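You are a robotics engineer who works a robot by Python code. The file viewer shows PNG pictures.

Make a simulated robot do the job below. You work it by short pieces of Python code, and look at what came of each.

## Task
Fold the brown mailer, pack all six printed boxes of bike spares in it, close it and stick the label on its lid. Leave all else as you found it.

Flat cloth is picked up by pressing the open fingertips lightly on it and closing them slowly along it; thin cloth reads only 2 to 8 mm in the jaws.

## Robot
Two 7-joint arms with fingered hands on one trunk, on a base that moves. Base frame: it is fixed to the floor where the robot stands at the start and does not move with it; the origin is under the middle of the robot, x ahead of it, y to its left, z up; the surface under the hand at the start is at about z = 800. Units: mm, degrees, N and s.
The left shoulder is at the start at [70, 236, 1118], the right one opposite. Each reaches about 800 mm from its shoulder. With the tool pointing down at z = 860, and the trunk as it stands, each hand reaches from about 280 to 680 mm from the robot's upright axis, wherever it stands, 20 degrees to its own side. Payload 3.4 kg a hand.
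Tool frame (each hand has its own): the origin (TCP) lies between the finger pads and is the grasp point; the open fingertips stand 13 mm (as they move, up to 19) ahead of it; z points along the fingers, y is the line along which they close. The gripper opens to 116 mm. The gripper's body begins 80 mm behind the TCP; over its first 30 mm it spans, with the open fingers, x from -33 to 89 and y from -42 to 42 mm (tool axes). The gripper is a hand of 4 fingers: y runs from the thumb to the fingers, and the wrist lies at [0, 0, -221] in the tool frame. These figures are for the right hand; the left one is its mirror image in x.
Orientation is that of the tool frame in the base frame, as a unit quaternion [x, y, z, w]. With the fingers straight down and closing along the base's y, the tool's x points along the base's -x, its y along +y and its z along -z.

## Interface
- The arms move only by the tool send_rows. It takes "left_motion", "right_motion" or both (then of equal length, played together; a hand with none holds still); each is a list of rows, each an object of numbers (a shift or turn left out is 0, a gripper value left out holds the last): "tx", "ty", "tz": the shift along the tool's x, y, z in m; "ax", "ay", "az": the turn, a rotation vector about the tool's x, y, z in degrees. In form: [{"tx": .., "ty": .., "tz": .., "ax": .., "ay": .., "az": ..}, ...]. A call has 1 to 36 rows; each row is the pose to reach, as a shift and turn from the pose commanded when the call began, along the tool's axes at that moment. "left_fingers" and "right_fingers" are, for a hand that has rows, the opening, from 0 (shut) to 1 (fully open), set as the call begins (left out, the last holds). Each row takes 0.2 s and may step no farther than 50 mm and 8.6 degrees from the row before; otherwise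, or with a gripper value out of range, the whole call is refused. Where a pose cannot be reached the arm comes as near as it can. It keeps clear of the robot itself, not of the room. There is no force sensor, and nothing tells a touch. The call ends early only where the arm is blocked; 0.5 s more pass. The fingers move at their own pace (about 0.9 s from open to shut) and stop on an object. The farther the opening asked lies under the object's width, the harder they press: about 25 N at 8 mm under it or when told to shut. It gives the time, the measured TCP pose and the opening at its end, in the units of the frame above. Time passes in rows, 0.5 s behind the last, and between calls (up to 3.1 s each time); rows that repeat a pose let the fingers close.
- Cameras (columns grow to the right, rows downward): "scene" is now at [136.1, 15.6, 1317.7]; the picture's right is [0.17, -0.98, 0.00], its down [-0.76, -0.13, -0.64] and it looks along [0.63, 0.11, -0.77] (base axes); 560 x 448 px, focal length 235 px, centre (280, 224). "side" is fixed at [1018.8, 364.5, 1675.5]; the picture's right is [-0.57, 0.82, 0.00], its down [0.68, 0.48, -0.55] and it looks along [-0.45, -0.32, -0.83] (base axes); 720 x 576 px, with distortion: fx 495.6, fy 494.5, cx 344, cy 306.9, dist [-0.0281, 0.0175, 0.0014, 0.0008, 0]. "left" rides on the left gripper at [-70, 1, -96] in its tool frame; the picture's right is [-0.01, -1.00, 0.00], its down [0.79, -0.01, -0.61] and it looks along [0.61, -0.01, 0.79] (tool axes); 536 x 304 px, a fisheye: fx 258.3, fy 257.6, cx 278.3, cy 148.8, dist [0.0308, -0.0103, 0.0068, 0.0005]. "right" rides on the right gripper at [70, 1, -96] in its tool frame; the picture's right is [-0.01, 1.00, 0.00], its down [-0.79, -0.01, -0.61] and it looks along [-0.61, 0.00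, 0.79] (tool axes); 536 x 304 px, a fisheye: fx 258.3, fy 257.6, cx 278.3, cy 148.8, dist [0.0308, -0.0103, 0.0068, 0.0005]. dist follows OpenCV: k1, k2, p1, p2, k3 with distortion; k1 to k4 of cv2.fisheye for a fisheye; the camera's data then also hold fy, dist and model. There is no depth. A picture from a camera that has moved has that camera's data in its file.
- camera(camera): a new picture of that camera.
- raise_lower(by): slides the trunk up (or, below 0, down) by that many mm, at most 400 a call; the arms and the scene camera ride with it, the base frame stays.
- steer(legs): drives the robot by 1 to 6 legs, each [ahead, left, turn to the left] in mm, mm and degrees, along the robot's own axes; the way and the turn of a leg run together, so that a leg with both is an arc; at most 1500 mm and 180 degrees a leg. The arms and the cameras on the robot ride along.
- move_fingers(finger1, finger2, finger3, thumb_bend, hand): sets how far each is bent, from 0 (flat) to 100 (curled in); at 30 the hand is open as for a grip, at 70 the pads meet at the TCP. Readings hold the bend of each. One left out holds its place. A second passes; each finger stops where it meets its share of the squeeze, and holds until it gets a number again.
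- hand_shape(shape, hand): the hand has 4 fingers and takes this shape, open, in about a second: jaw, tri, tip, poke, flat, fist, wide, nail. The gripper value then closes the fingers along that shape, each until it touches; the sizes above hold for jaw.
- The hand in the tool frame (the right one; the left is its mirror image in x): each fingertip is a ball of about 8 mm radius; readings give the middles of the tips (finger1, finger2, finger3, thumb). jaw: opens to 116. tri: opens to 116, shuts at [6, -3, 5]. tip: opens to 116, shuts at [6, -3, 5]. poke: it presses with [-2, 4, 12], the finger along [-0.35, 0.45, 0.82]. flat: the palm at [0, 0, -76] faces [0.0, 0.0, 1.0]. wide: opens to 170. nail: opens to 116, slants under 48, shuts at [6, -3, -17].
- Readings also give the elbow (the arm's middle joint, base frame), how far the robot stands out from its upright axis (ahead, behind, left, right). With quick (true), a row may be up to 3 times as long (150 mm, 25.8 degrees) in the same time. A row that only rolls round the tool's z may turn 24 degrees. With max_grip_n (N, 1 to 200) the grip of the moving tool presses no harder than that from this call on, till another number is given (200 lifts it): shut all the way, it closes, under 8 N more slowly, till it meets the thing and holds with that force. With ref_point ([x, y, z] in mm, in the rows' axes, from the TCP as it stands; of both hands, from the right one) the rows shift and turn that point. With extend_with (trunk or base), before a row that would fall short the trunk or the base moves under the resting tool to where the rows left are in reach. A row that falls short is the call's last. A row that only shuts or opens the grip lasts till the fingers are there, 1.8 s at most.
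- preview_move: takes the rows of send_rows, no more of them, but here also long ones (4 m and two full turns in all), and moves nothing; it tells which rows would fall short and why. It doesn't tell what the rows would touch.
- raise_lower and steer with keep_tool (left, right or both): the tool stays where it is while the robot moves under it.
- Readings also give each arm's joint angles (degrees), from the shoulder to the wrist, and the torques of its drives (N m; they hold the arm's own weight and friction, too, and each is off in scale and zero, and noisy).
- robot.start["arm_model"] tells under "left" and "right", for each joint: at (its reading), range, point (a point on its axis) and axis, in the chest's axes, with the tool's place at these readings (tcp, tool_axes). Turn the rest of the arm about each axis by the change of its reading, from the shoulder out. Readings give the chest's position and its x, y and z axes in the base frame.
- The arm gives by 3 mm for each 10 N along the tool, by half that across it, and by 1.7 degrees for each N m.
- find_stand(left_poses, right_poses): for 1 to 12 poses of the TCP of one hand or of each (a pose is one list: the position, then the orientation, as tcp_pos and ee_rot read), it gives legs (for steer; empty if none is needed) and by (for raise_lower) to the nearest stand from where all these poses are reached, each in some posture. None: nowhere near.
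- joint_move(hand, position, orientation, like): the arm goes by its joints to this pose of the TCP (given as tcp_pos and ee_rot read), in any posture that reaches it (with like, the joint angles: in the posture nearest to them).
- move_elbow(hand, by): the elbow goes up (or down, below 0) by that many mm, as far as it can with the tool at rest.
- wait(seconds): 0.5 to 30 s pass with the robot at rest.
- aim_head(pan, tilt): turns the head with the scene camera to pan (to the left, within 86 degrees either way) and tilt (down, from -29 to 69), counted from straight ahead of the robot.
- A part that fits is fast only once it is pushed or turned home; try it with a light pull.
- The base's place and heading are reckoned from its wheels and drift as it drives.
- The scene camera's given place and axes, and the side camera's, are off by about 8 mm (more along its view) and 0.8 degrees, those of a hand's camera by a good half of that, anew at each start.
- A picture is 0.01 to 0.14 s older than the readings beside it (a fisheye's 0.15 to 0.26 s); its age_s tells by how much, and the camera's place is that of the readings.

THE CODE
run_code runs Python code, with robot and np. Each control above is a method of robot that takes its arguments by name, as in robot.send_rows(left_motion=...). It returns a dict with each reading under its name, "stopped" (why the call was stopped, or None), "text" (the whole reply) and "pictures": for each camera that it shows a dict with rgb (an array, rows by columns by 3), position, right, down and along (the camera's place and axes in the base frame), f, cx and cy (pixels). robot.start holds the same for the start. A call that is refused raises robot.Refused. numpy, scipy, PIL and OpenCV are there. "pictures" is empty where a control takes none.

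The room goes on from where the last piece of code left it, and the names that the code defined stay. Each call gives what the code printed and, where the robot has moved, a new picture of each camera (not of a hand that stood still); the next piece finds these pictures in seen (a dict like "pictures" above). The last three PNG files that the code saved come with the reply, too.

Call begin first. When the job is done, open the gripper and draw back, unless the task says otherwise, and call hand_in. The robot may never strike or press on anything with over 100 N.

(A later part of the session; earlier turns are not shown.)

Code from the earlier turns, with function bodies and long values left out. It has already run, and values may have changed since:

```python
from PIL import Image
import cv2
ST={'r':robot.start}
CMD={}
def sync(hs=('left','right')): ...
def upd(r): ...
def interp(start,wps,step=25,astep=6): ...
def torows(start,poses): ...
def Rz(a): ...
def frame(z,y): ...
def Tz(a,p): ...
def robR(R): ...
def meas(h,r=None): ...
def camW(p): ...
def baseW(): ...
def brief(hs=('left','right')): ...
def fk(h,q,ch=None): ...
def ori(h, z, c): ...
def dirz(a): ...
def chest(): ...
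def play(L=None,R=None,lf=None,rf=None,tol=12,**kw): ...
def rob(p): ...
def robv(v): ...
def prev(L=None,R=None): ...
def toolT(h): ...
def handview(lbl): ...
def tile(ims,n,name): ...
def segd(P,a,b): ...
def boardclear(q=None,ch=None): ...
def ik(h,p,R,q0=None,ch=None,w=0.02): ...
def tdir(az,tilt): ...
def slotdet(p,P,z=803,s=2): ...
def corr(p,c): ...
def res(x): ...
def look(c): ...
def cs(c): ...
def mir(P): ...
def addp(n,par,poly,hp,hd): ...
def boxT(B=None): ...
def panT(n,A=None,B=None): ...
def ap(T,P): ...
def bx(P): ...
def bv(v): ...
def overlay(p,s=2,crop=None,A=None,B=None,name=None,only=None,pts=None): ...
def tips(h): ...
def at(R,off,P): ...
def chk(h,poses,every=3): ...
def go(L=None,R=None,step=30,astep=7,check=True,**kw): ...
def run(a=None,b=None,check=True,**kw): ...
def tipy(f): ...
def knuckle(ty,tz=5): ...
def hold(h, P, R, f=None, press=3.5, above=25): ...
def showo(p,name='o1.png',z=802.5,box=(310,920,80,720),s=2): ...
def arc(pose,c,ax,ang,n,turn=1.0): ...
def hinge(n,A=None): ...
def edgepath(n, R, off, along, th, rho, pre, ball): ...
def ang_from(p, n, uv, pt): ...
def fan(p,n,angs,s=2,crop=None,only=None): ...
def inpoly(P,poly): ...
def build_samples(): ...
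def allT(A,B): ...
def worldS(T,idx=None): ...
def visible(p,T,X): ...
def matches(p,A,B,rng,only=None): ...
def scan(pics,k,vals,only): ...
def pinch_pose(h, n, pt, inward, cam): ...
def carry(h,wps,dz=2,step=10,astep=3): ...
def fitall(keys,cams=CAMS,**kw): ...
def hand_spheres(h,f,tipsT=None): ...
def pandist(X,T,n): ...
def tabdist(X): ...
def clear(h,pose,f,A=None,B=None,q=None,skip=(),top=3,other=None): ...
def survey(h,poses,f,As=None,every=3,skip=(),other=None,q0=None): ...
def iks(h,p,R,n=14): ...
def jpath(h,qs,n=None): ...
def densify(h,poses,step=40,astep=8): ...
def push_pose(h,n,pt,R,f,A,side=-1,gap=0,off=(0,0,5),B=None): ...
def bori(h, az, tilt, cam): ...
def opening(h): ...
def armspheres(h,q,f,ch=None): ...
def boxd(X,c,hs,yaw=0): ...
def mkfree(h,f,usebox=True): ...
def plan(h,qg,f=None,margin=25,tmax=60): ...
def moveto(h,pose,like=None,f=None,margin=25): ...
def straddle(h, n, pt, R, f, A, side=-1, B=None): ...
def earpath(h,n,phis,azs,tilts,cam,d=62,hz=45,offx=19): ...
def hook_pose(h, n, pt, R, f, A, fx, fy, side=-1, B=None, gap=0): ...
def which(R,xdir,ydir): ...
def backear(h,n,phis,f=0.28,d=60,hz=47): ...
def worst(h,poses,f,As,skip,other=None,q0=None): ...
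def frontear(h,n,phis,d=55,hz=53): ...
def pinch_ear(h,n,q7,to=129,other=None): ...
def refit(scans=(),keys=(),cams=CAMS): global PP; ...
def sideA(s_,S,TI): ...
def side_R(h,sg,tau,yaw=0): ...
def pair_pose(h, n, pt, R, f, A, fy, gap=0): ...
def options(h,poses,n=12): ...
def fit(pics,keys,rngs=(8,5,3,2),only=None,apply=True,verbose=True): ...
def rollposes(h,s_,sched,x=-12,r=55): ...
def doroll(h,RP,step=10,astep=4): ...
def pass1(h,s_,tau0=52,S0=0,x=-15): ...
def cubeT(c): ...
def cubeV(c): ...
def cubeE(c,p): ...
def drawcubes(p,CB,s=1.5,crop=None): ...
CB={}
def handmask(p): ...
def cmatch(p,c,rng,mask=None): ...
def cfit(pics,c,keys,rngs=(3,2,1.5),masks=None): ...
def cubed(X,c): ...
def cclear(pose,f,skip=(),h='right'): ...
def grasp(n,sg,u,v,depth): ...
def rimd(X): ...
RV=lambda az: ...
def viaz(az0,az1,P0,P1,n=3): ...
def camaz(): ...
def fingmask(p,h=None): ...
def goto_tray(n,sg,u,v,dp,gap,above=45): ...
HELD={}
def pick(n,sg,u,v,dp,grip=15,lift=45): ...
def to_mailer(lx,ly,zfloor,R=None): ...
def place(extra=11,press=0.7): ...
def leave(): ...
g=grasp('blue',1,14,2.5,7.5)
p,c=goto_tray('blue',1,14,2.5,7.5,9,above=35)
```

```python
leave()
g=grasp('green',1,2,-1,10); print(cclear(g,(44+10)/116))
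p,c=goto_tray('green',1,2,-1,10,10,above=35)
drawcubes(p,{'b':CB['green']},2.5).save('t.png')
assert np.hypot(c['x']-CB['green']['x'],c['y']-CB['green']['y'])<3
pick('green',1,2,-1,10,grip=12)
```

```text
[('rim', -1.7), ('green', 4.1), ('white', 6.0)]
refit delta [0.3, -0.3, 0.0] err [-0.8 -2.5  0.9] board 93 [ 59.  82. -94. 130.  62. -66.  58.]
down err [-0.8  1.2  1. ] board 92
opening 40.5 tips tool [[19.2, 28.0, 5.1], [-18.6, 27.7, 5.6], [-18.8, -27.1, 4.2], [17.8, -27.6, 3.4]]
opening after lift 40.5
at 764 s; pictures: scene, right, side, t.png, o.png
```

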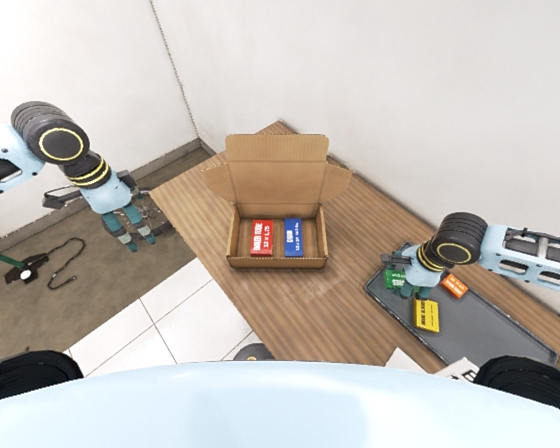

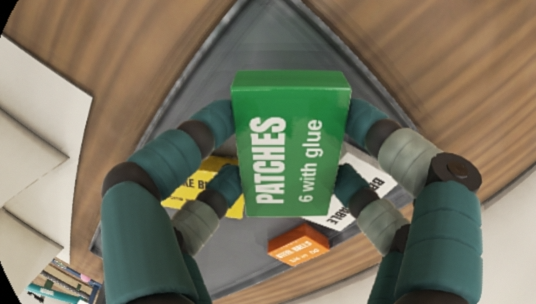

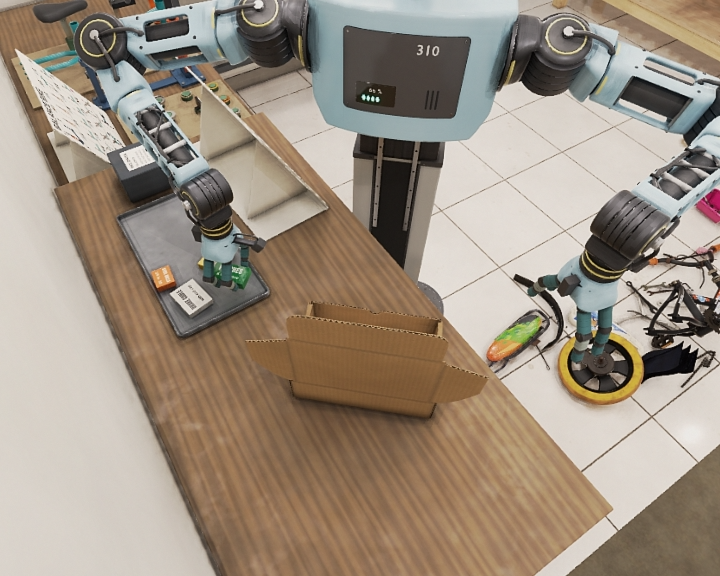

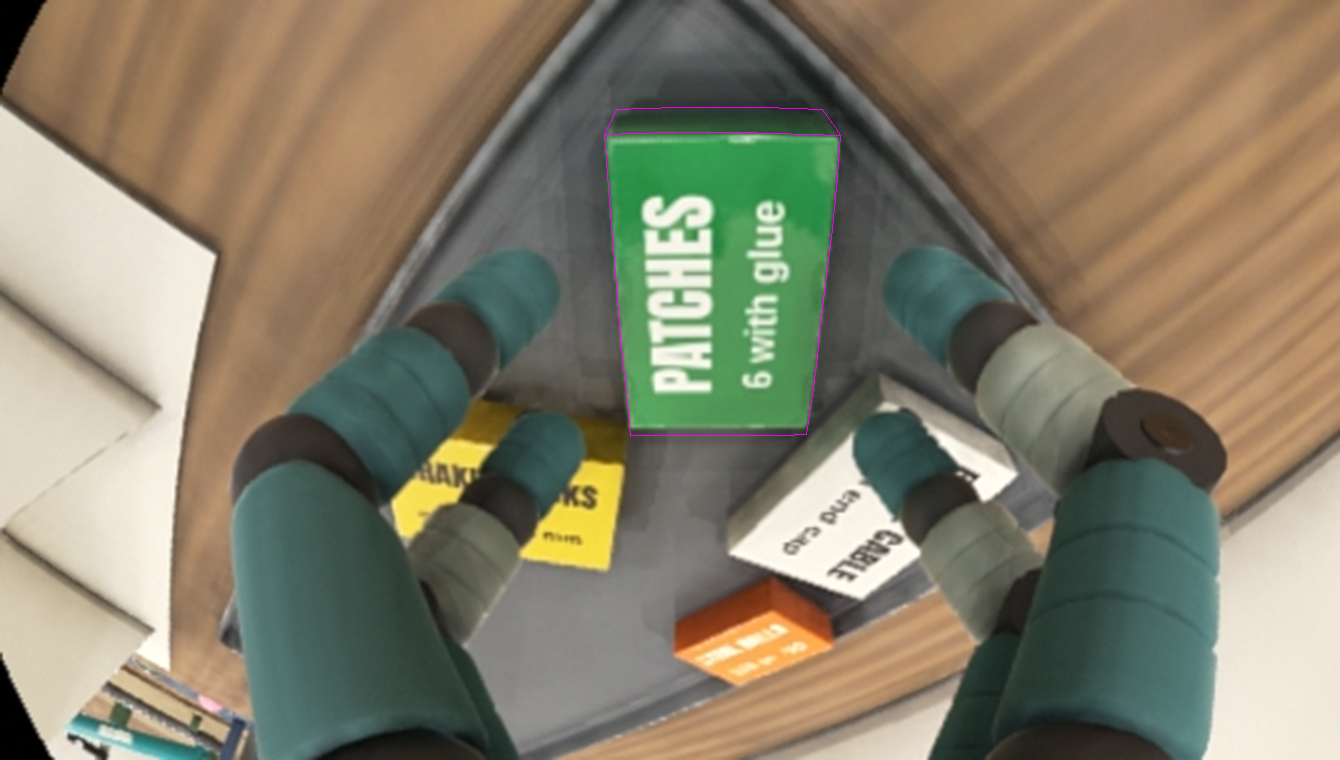

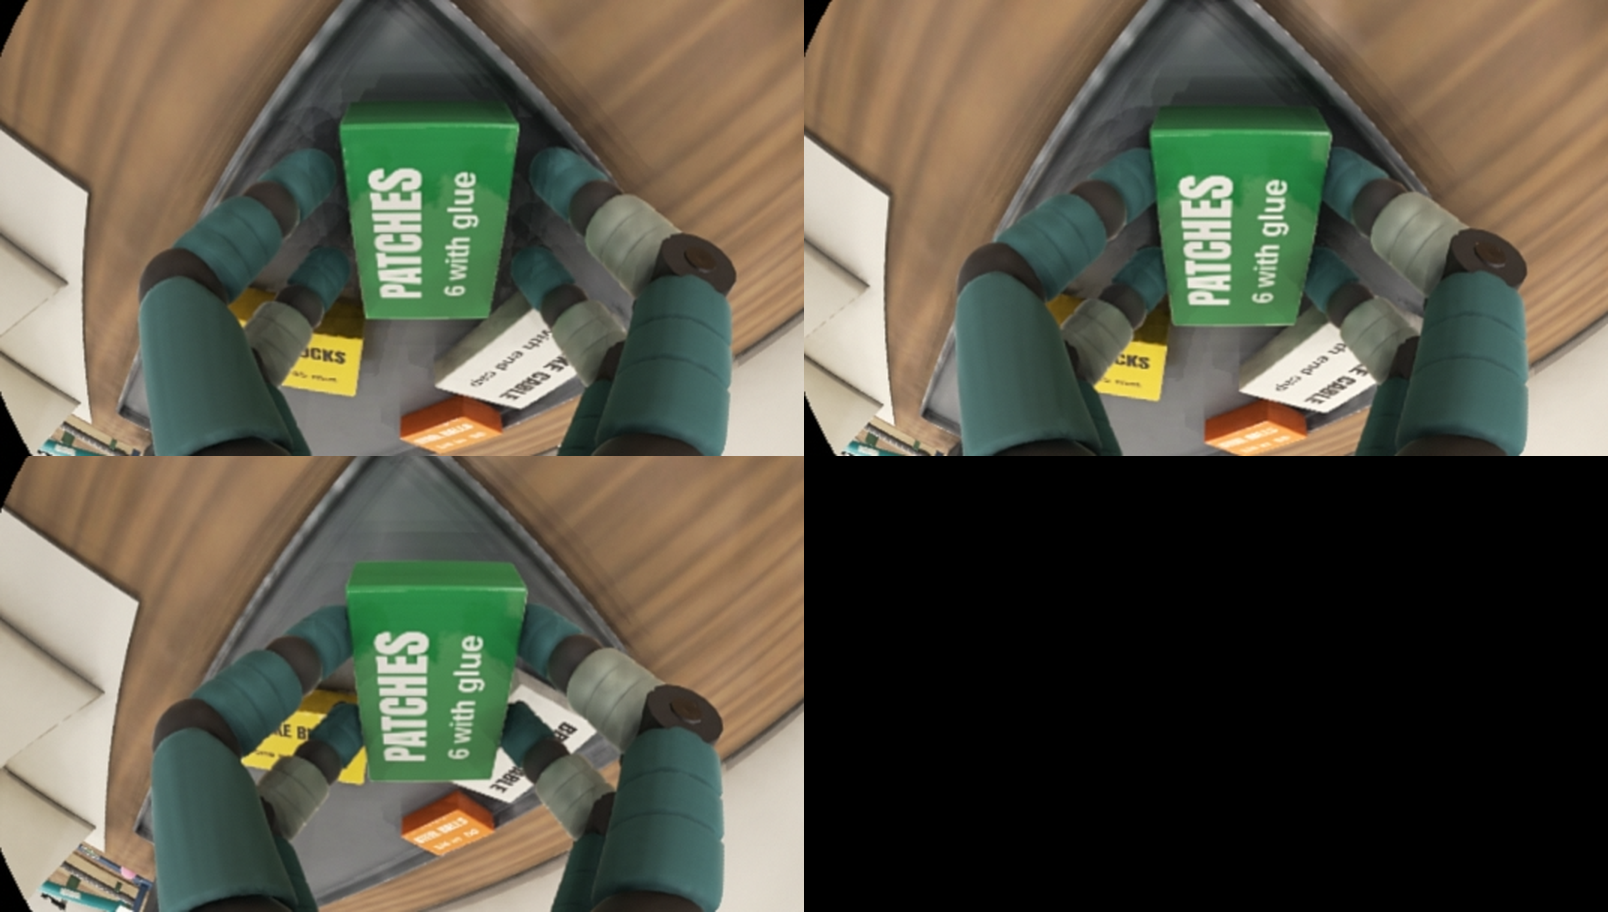

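```python
to_mailer(27,-46,21.5)
print(cclear((HELD['P'],HELD['R']),0.45,skip=('green',)))
print(clear('right',CMD['right'],.35,q=ST['r']['right_joint angles']))
```

```text
clear at place [(10, 'IR', 'dist'), (10, 'TR', 'dist'), (12, 'tuck', 'wrist')]
opening 40.4 err [-1.2 -1.7  0. ]
[('blue', 5.6), ('red', 21.5), ('rim', 192.4)]
[(18, 'tuck', 'wrist'), (29, 'lid', 'wrist'), (37, 'flR', 'dist')]
at 771 s; pictures: scene, right, side
```

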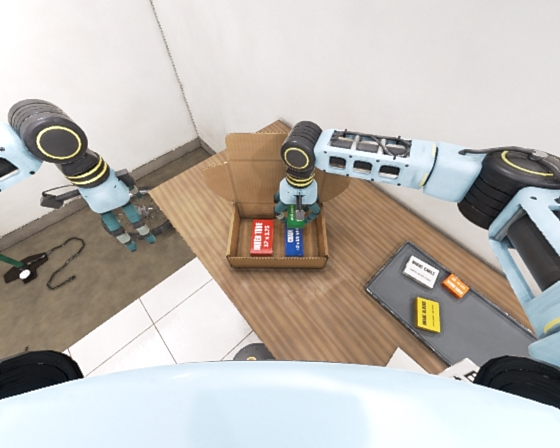

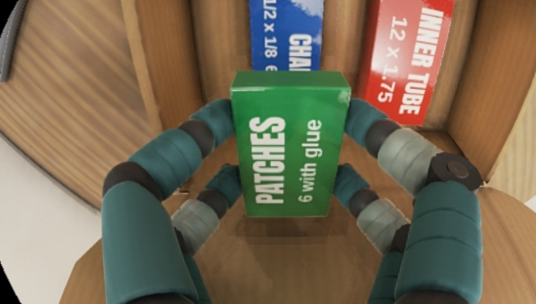

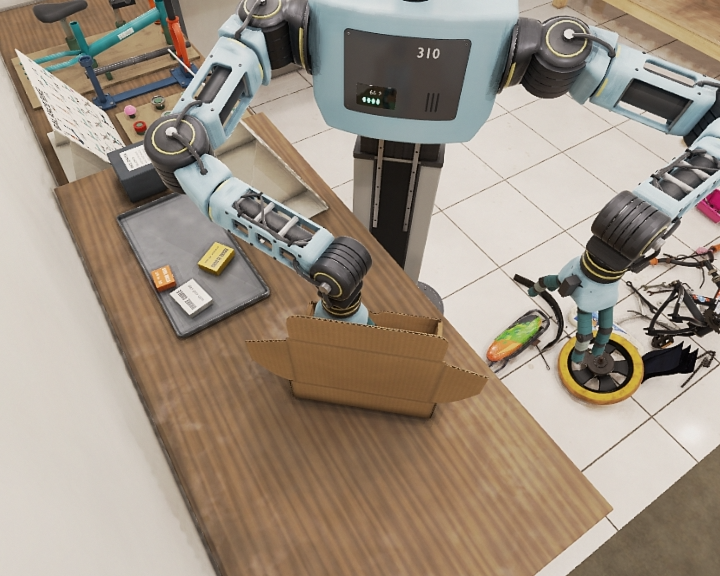

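```python
place(); brief(('right',))
```

```text
down err [ 1.1 -0.5  0. ]
r p [560.1 396.1 935.6] err [-1.6 -0.9  0.6] rerr 0.1 open 51.0 q [ 78.  21. -90.  89.  79. -85. -22.] elb [ 677.  114. 1191.]
t 776.5 base [229.5  61.4  50.2] chestz 1244.6
at 777 s; pictures: scene, right, side, o.png
```

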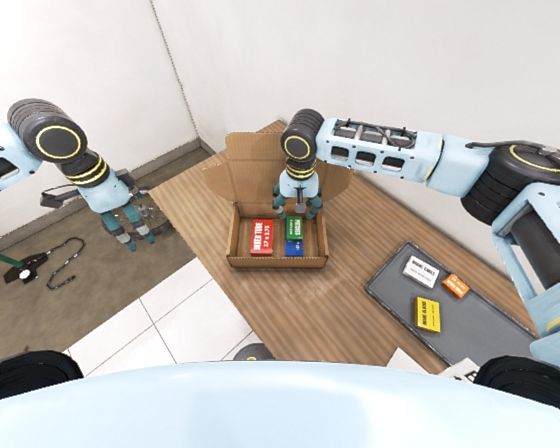

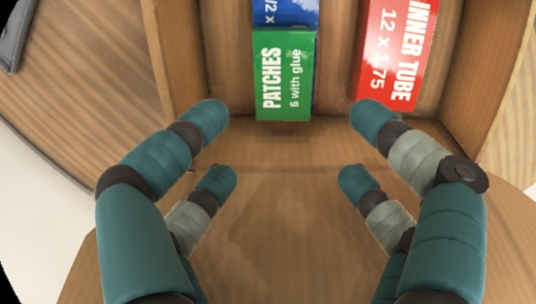

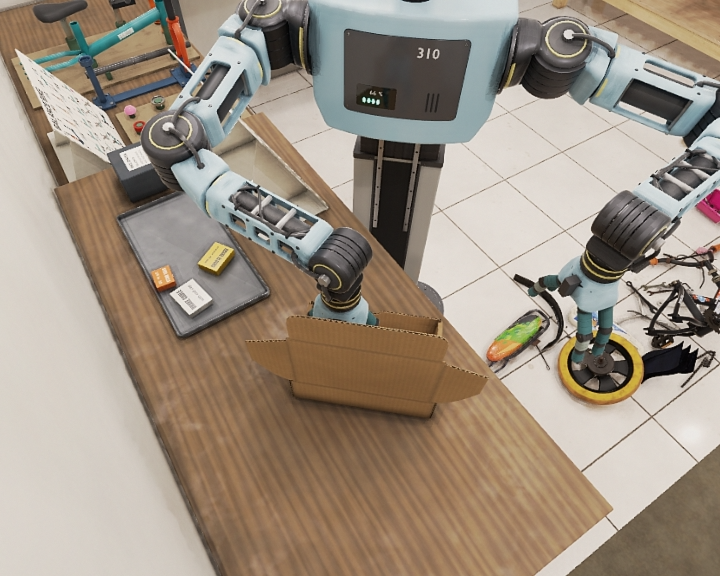

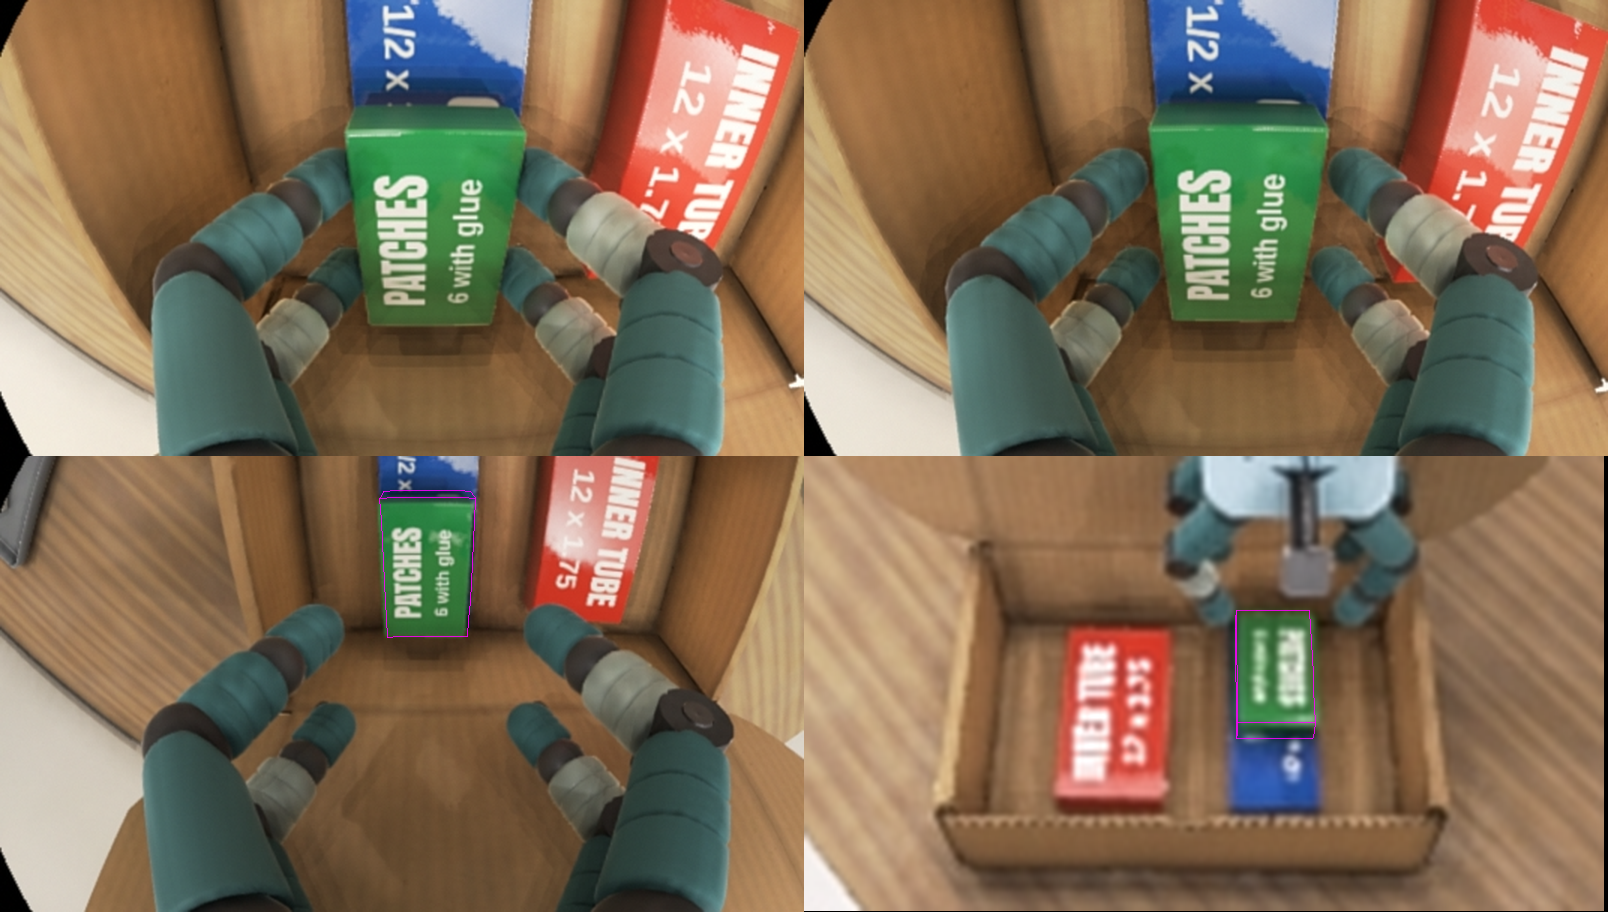

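```python
leave()
g=grasp('white',1,6,1,7.5); print(cclear(g,(57+9)/116))
p,c=goto_tray('white',1,6,1,7.5,9,above=35)
drawcubes(p,{'b':CB['white']},2.5).save('t.png')
assert np.hypot(c['x']-CB['white']['x'],c['y']-CB['white']['y'])<3
pick('white',1,6,1,7.8,grip=12)
```

```text
[('rim', 1.4), ('white', 3.3), ('yellow', 19.4)]
refit delta [0.7, -0.9, -0.1] err [-0.9 -2.5  0.1] board 116 [ 62.  86. -93. 116.  74. -63.  70.]
down err [-1.1  1.1 -0.1] board 114
opening 51.9 tips tool [[18.2, 34.9, 3.5], [-18.4, 35.2, 4.6], [-18.9, -32.7, 4.0], [17.6, -33.2, 3.9]]
opening after lift 51.9
at 789 s; pictures: scene, right, side, t.png, o.png
```

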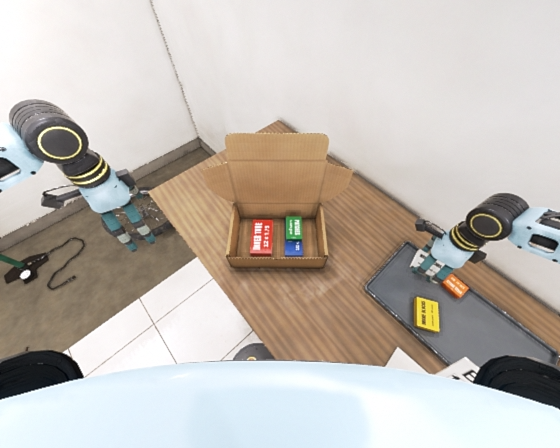

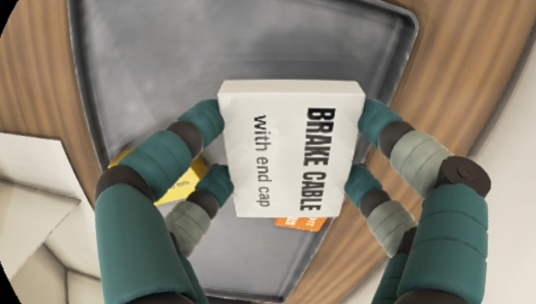

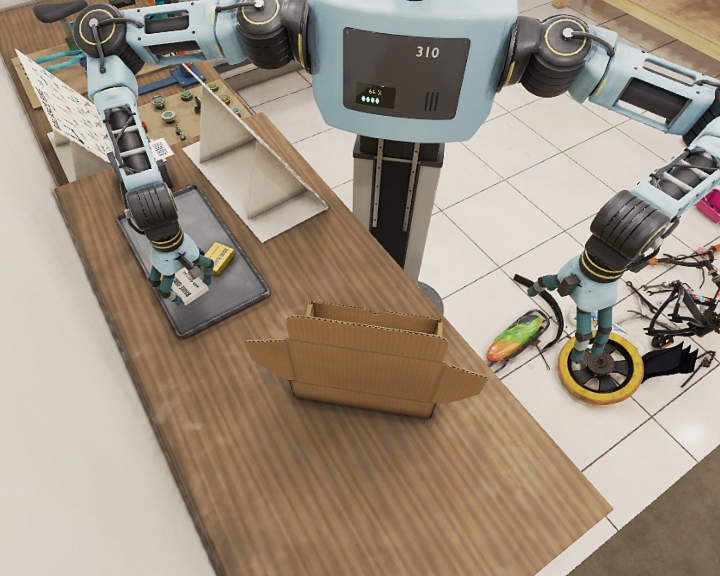

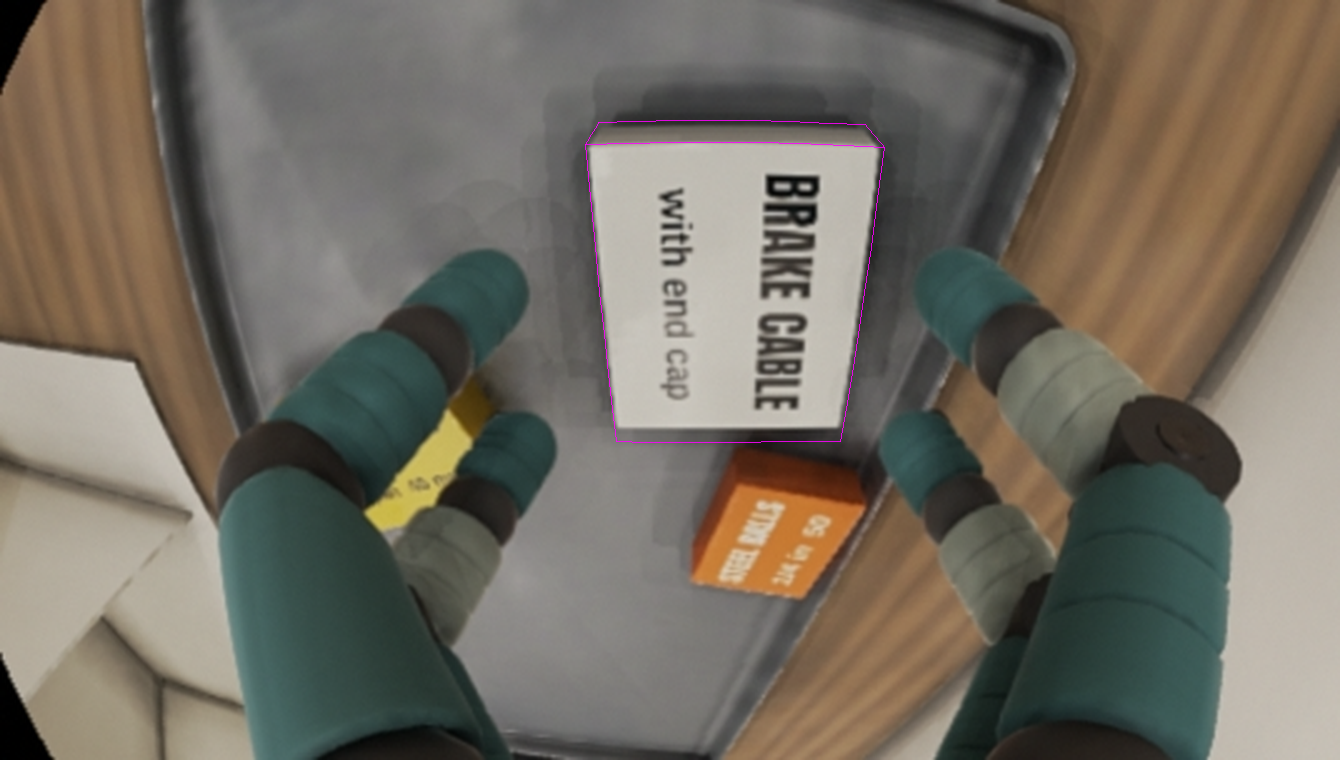

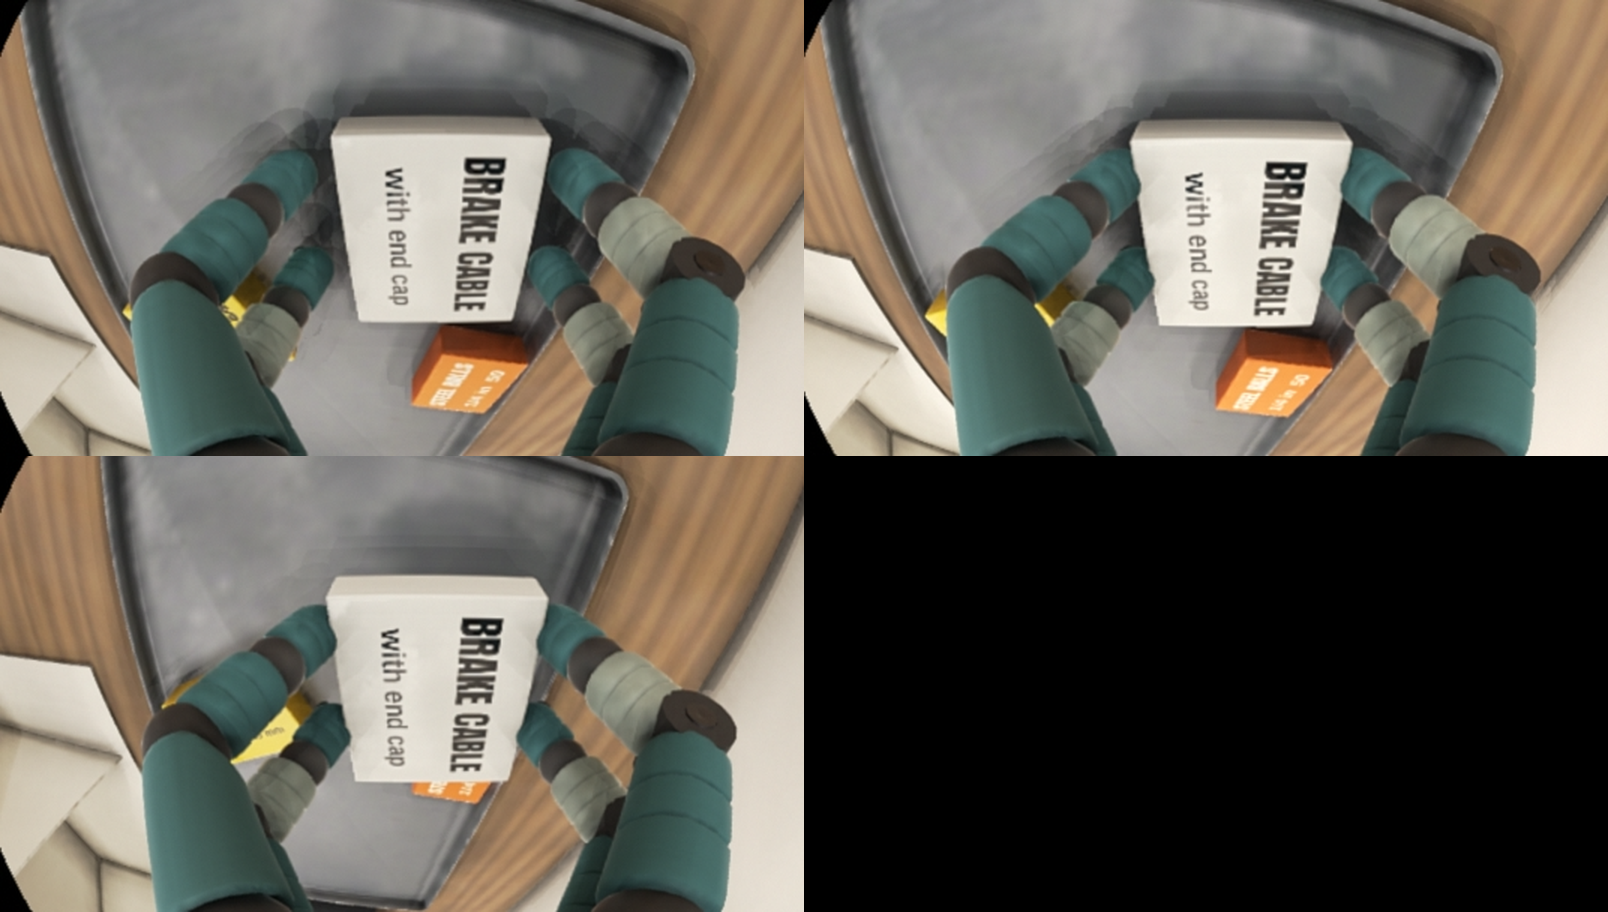

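```python
to_mailer(8,48,25.0)
print(cclear((HELD['P'],HELD['R']),0.55,skip=('white',)))
assert opening('right')*116>50
place(); brief(('right',))
```

```text
clear at place [(8, 'IL', 'dist'), (8, 'TL', 'dist'), (13, 'eBL', 'dist')]
opening 51.5 err [-0.3 -1.5 -1.1]
[('red', 4.1), ('green', 19.4), ('blue', 23.6)]
down err [-0.9  0.3  0.4]
r p [472.8 438.6 935.2] err [-0.9 -0.5  0.2] rerr 0.1 open 61.2 q [ 78.   5. -91.  79.  78. -86. -15.] elb [ 621.  170. 1187.]
t 802.8 base [229.5  61.4  50.2] chestz 1245.9
at 803 s; pictures: scene, right, side, o.png
```

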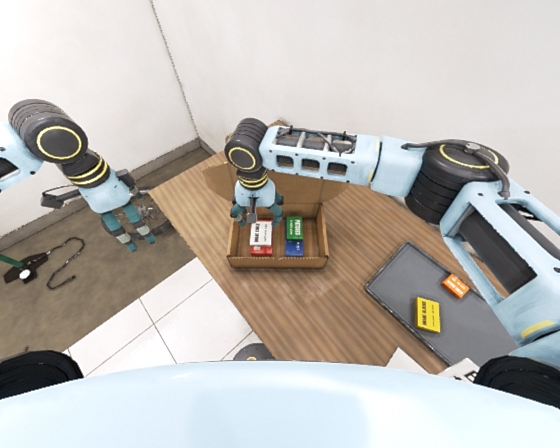

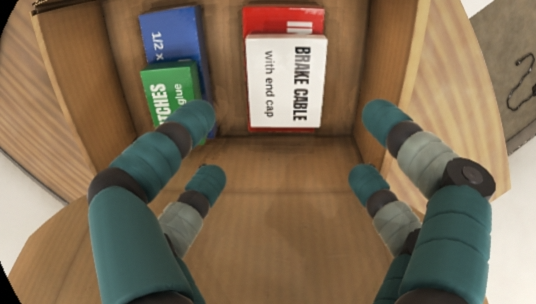

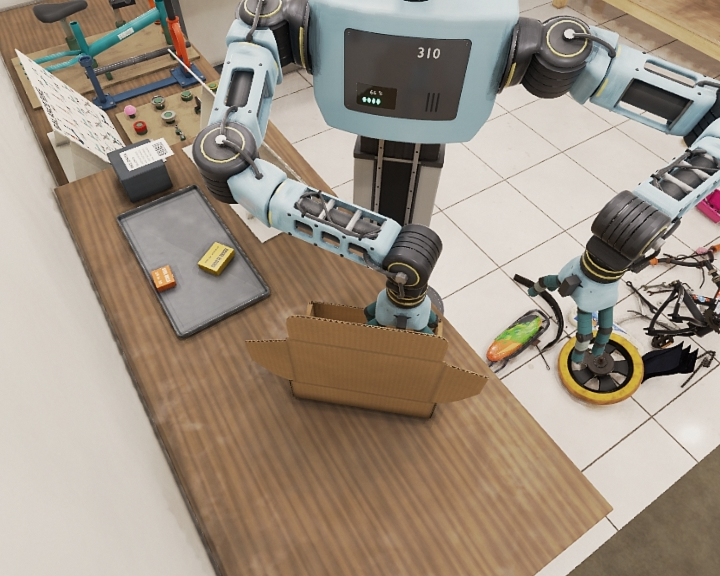

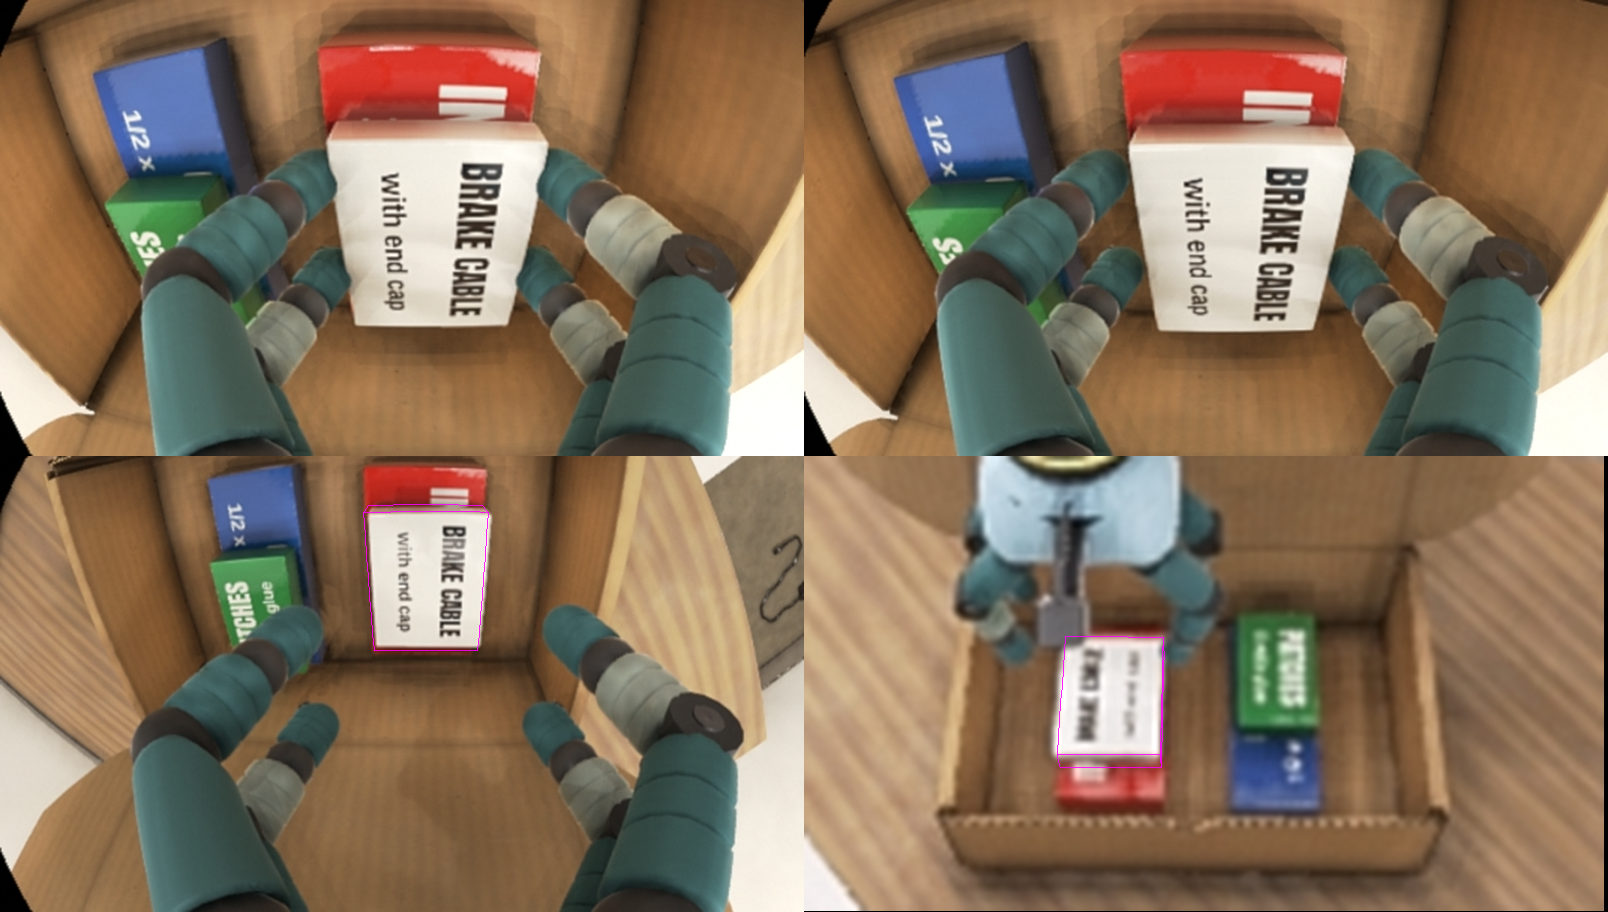

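```python
p=look('right')
a=np.array(Image.open('o.png'))
def enh(im,s):
    g=cv2.cvtColor(im,cv2.COLOR_RGB2GRAY).astype(float); g=np.clip((g-170)*3.5,0,255).astype(np.uint8)
    return Image.fromarray(g).convert('RGB').resize((int(im.shape[1]*s),int(im.shape[0]*s)),Image.LANCZOS)
b=np.array(Image.open('t.png'))
tile([enh(b[110:450,570:900],1.8),enh(a[110:340,310:560],2.5),enh(a[110:340,1114:1364],2.5),enh(p['rgb'][20:140,235:335],5)],2,'z.png')
```

```text
at 803 s; pictures: z.png
```

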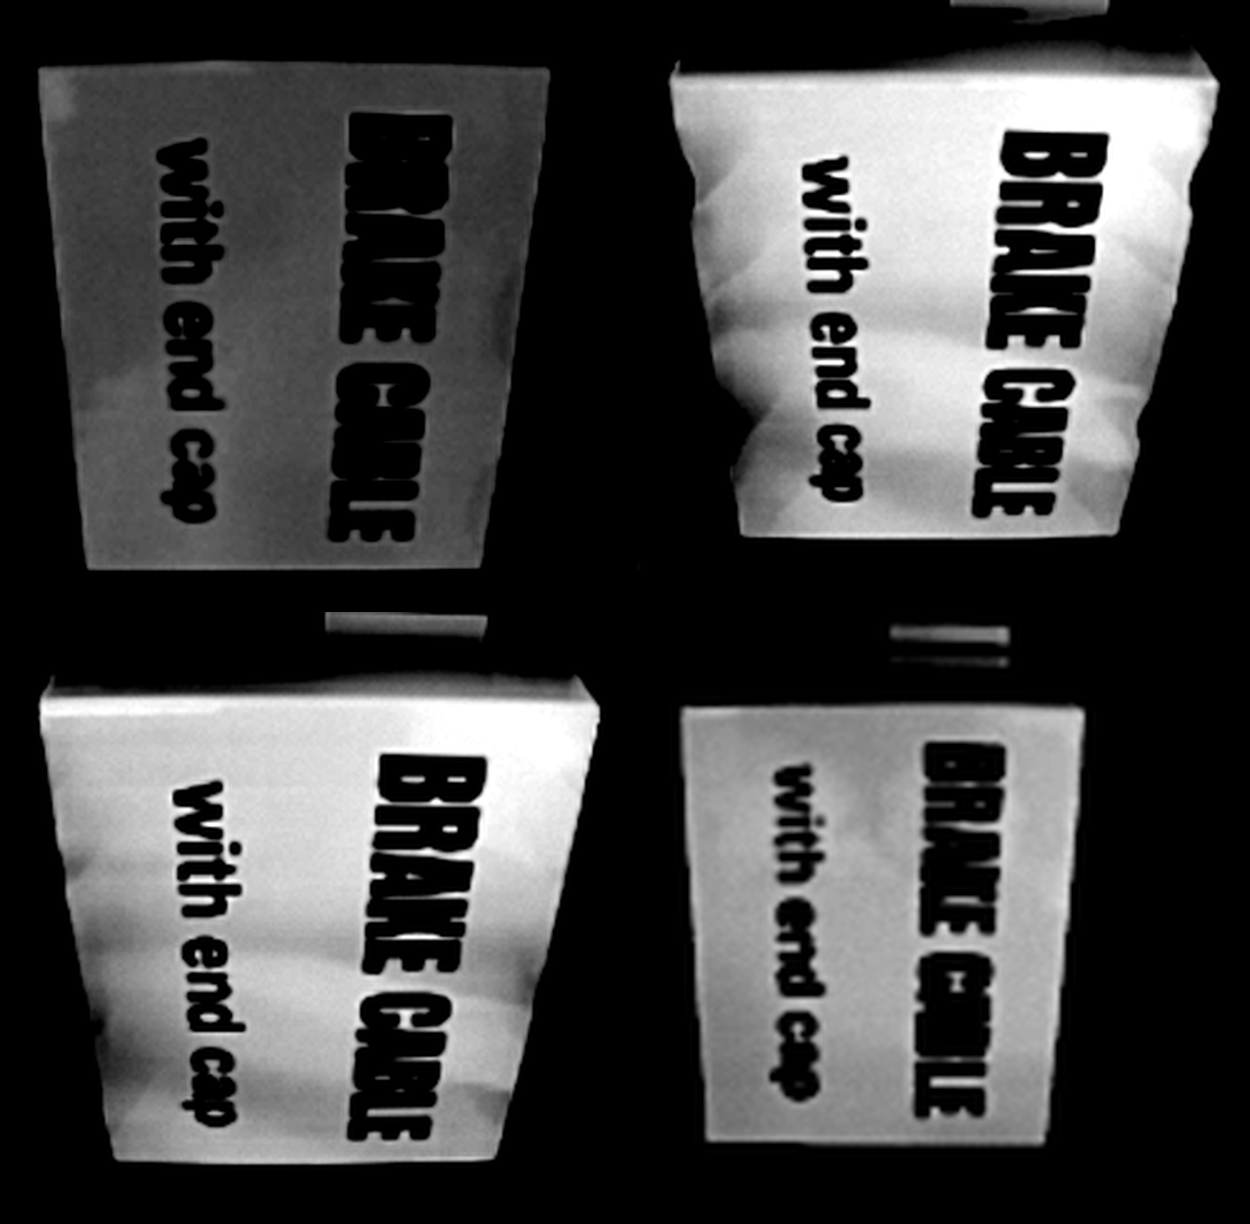

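```python
leave()
g=grasp('yellow',-1,0,0,9.5); print(cclear(g,(49.5+12)/116))
p,c=goto_tray('yellow',-1,0,0,9.5,12,above=35)
drawcubes(p,{'b':CB['yellow']},2.5).save('t.png')
assert np.hypot(c['x']-CB['yellow']['x'],c['y']-CB['yellow']['y'])<3
pick('yellow',-1,0,0,9.5,grip=10)
```

```text
[('yellow', 5.9), ('rim', 7.7), ('orange', 50.3)]
refit delta [-1.2, 0.5, -0.0] err [ 0.4 -1.9  0.9] board 77 [  61.  103. -104.  136.   61.  -57.  -33.]
down err [-1.7  1.1  0.2] board 73
opening 45.3 tips tool [[18.3, 30.6, 5.0], [-18.9, 31.6, 5.0], [-19.3, -30.1, 4.2], [19.2, -30.1, 4.7]]
opening after lift 45.3
at 815 s; pictures: scene, right, side, t.png, o.png
```

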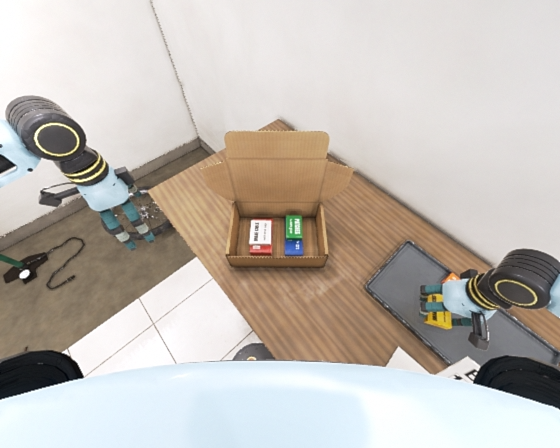

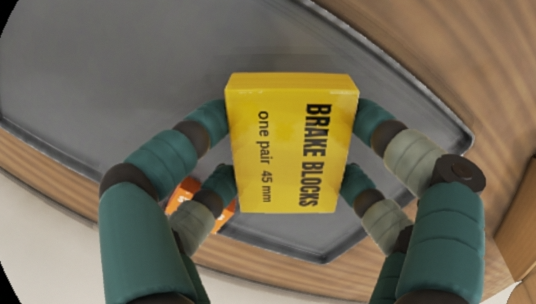

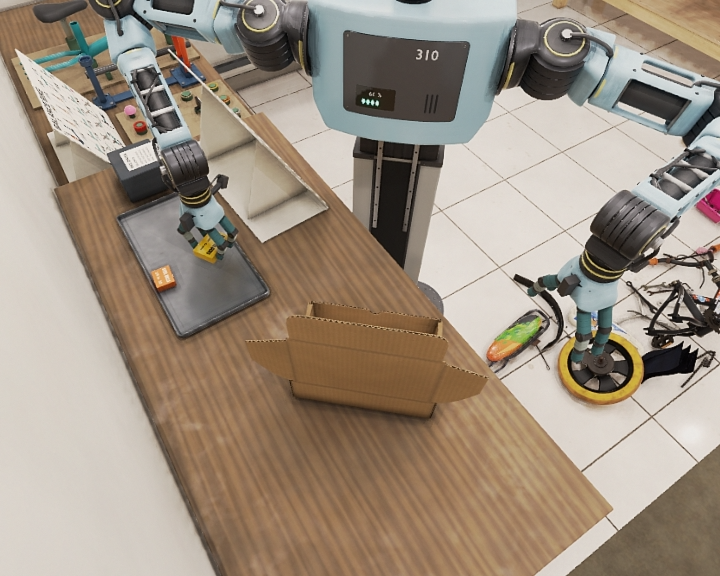

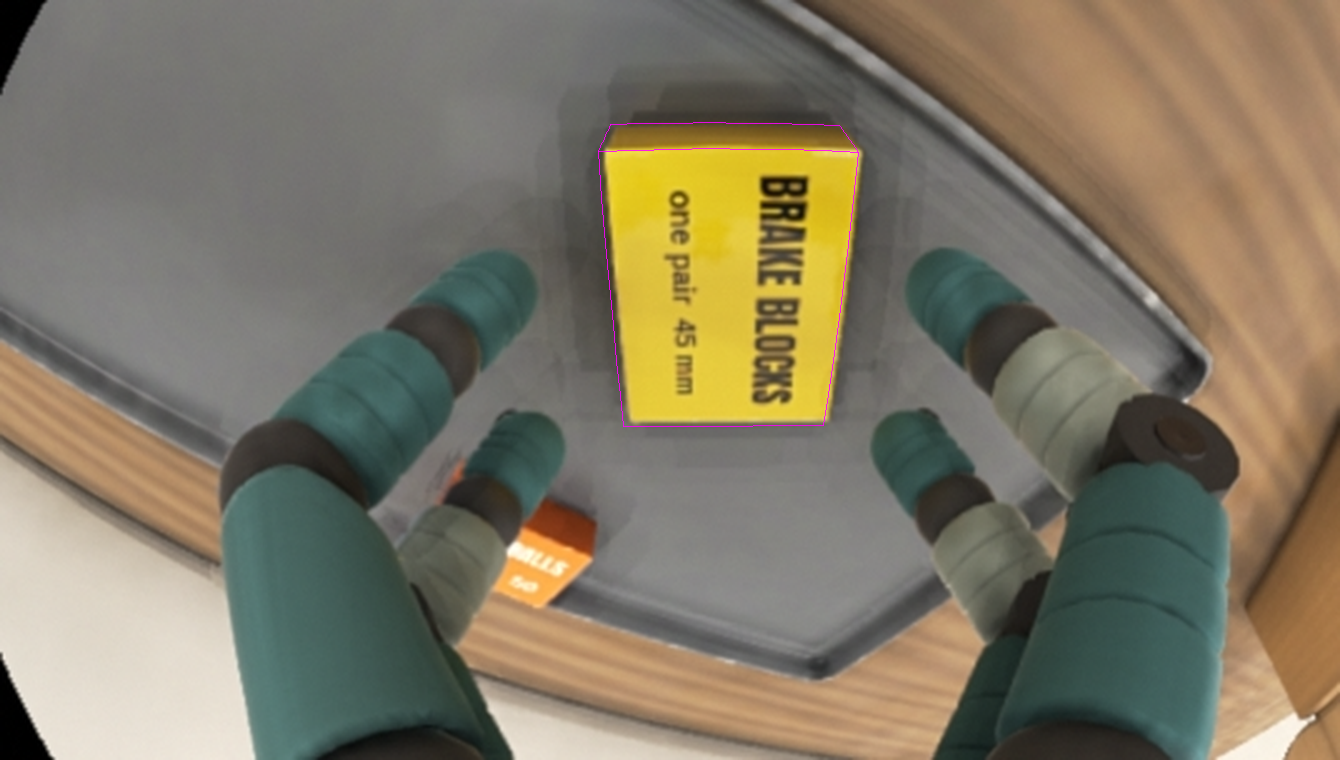

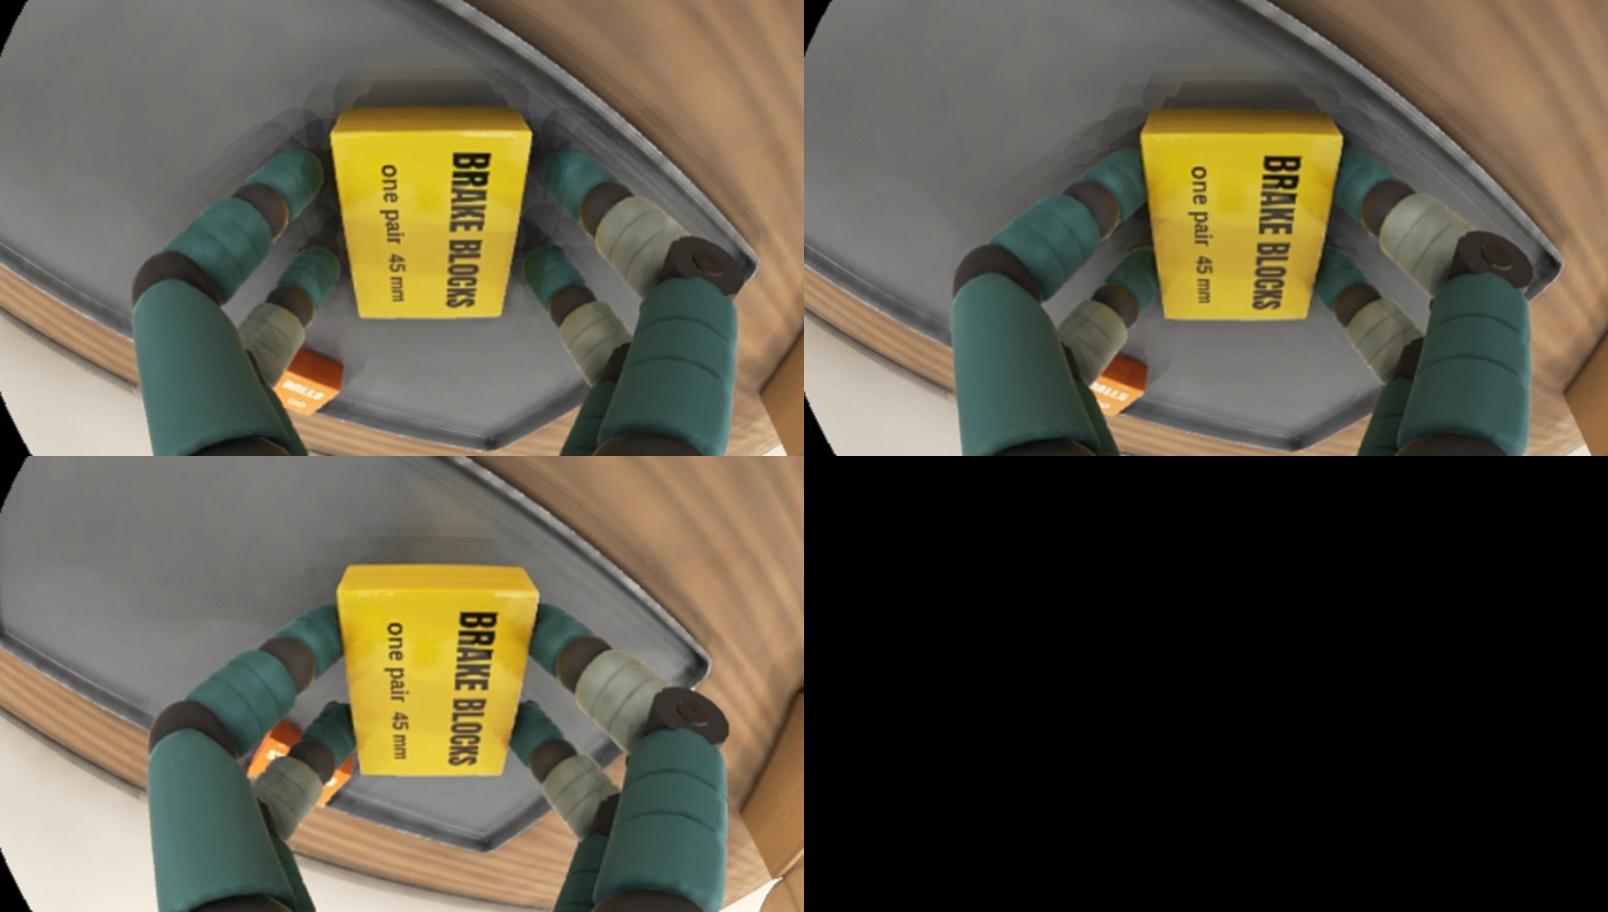

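```python
to_mailer(7,47,42.5)
print(cclear((HELD['P'],HELD['R']),0.5,skip=('yellow',)))
assert opening('right')*116>43
place(); brief(('right',))
```

```text
clear at place [(17, 'IL', 'dist'), (17, 'TL', 'dist'), (21, 'eBL', 'dist')]
opening 45.3 err [ 0.4 -0.8  0.8]
[('white', 5.1), ('red', 18.0), ('green', 27.8)]
down err [-0.9  0.3  0.2]
r p [476.5 440.4 936.6] err [-0.5 -1.3  1.6] rerr 0.3 open 55.9 q [ 75.   5. -87.  79.  75. -88. -16.] elb [ 621.  169. 1174.]
t 826.5 base [229.5  61.4  50.2] chestz 1241.7
at 827 s; pictures: scene, right, side, o.png
```

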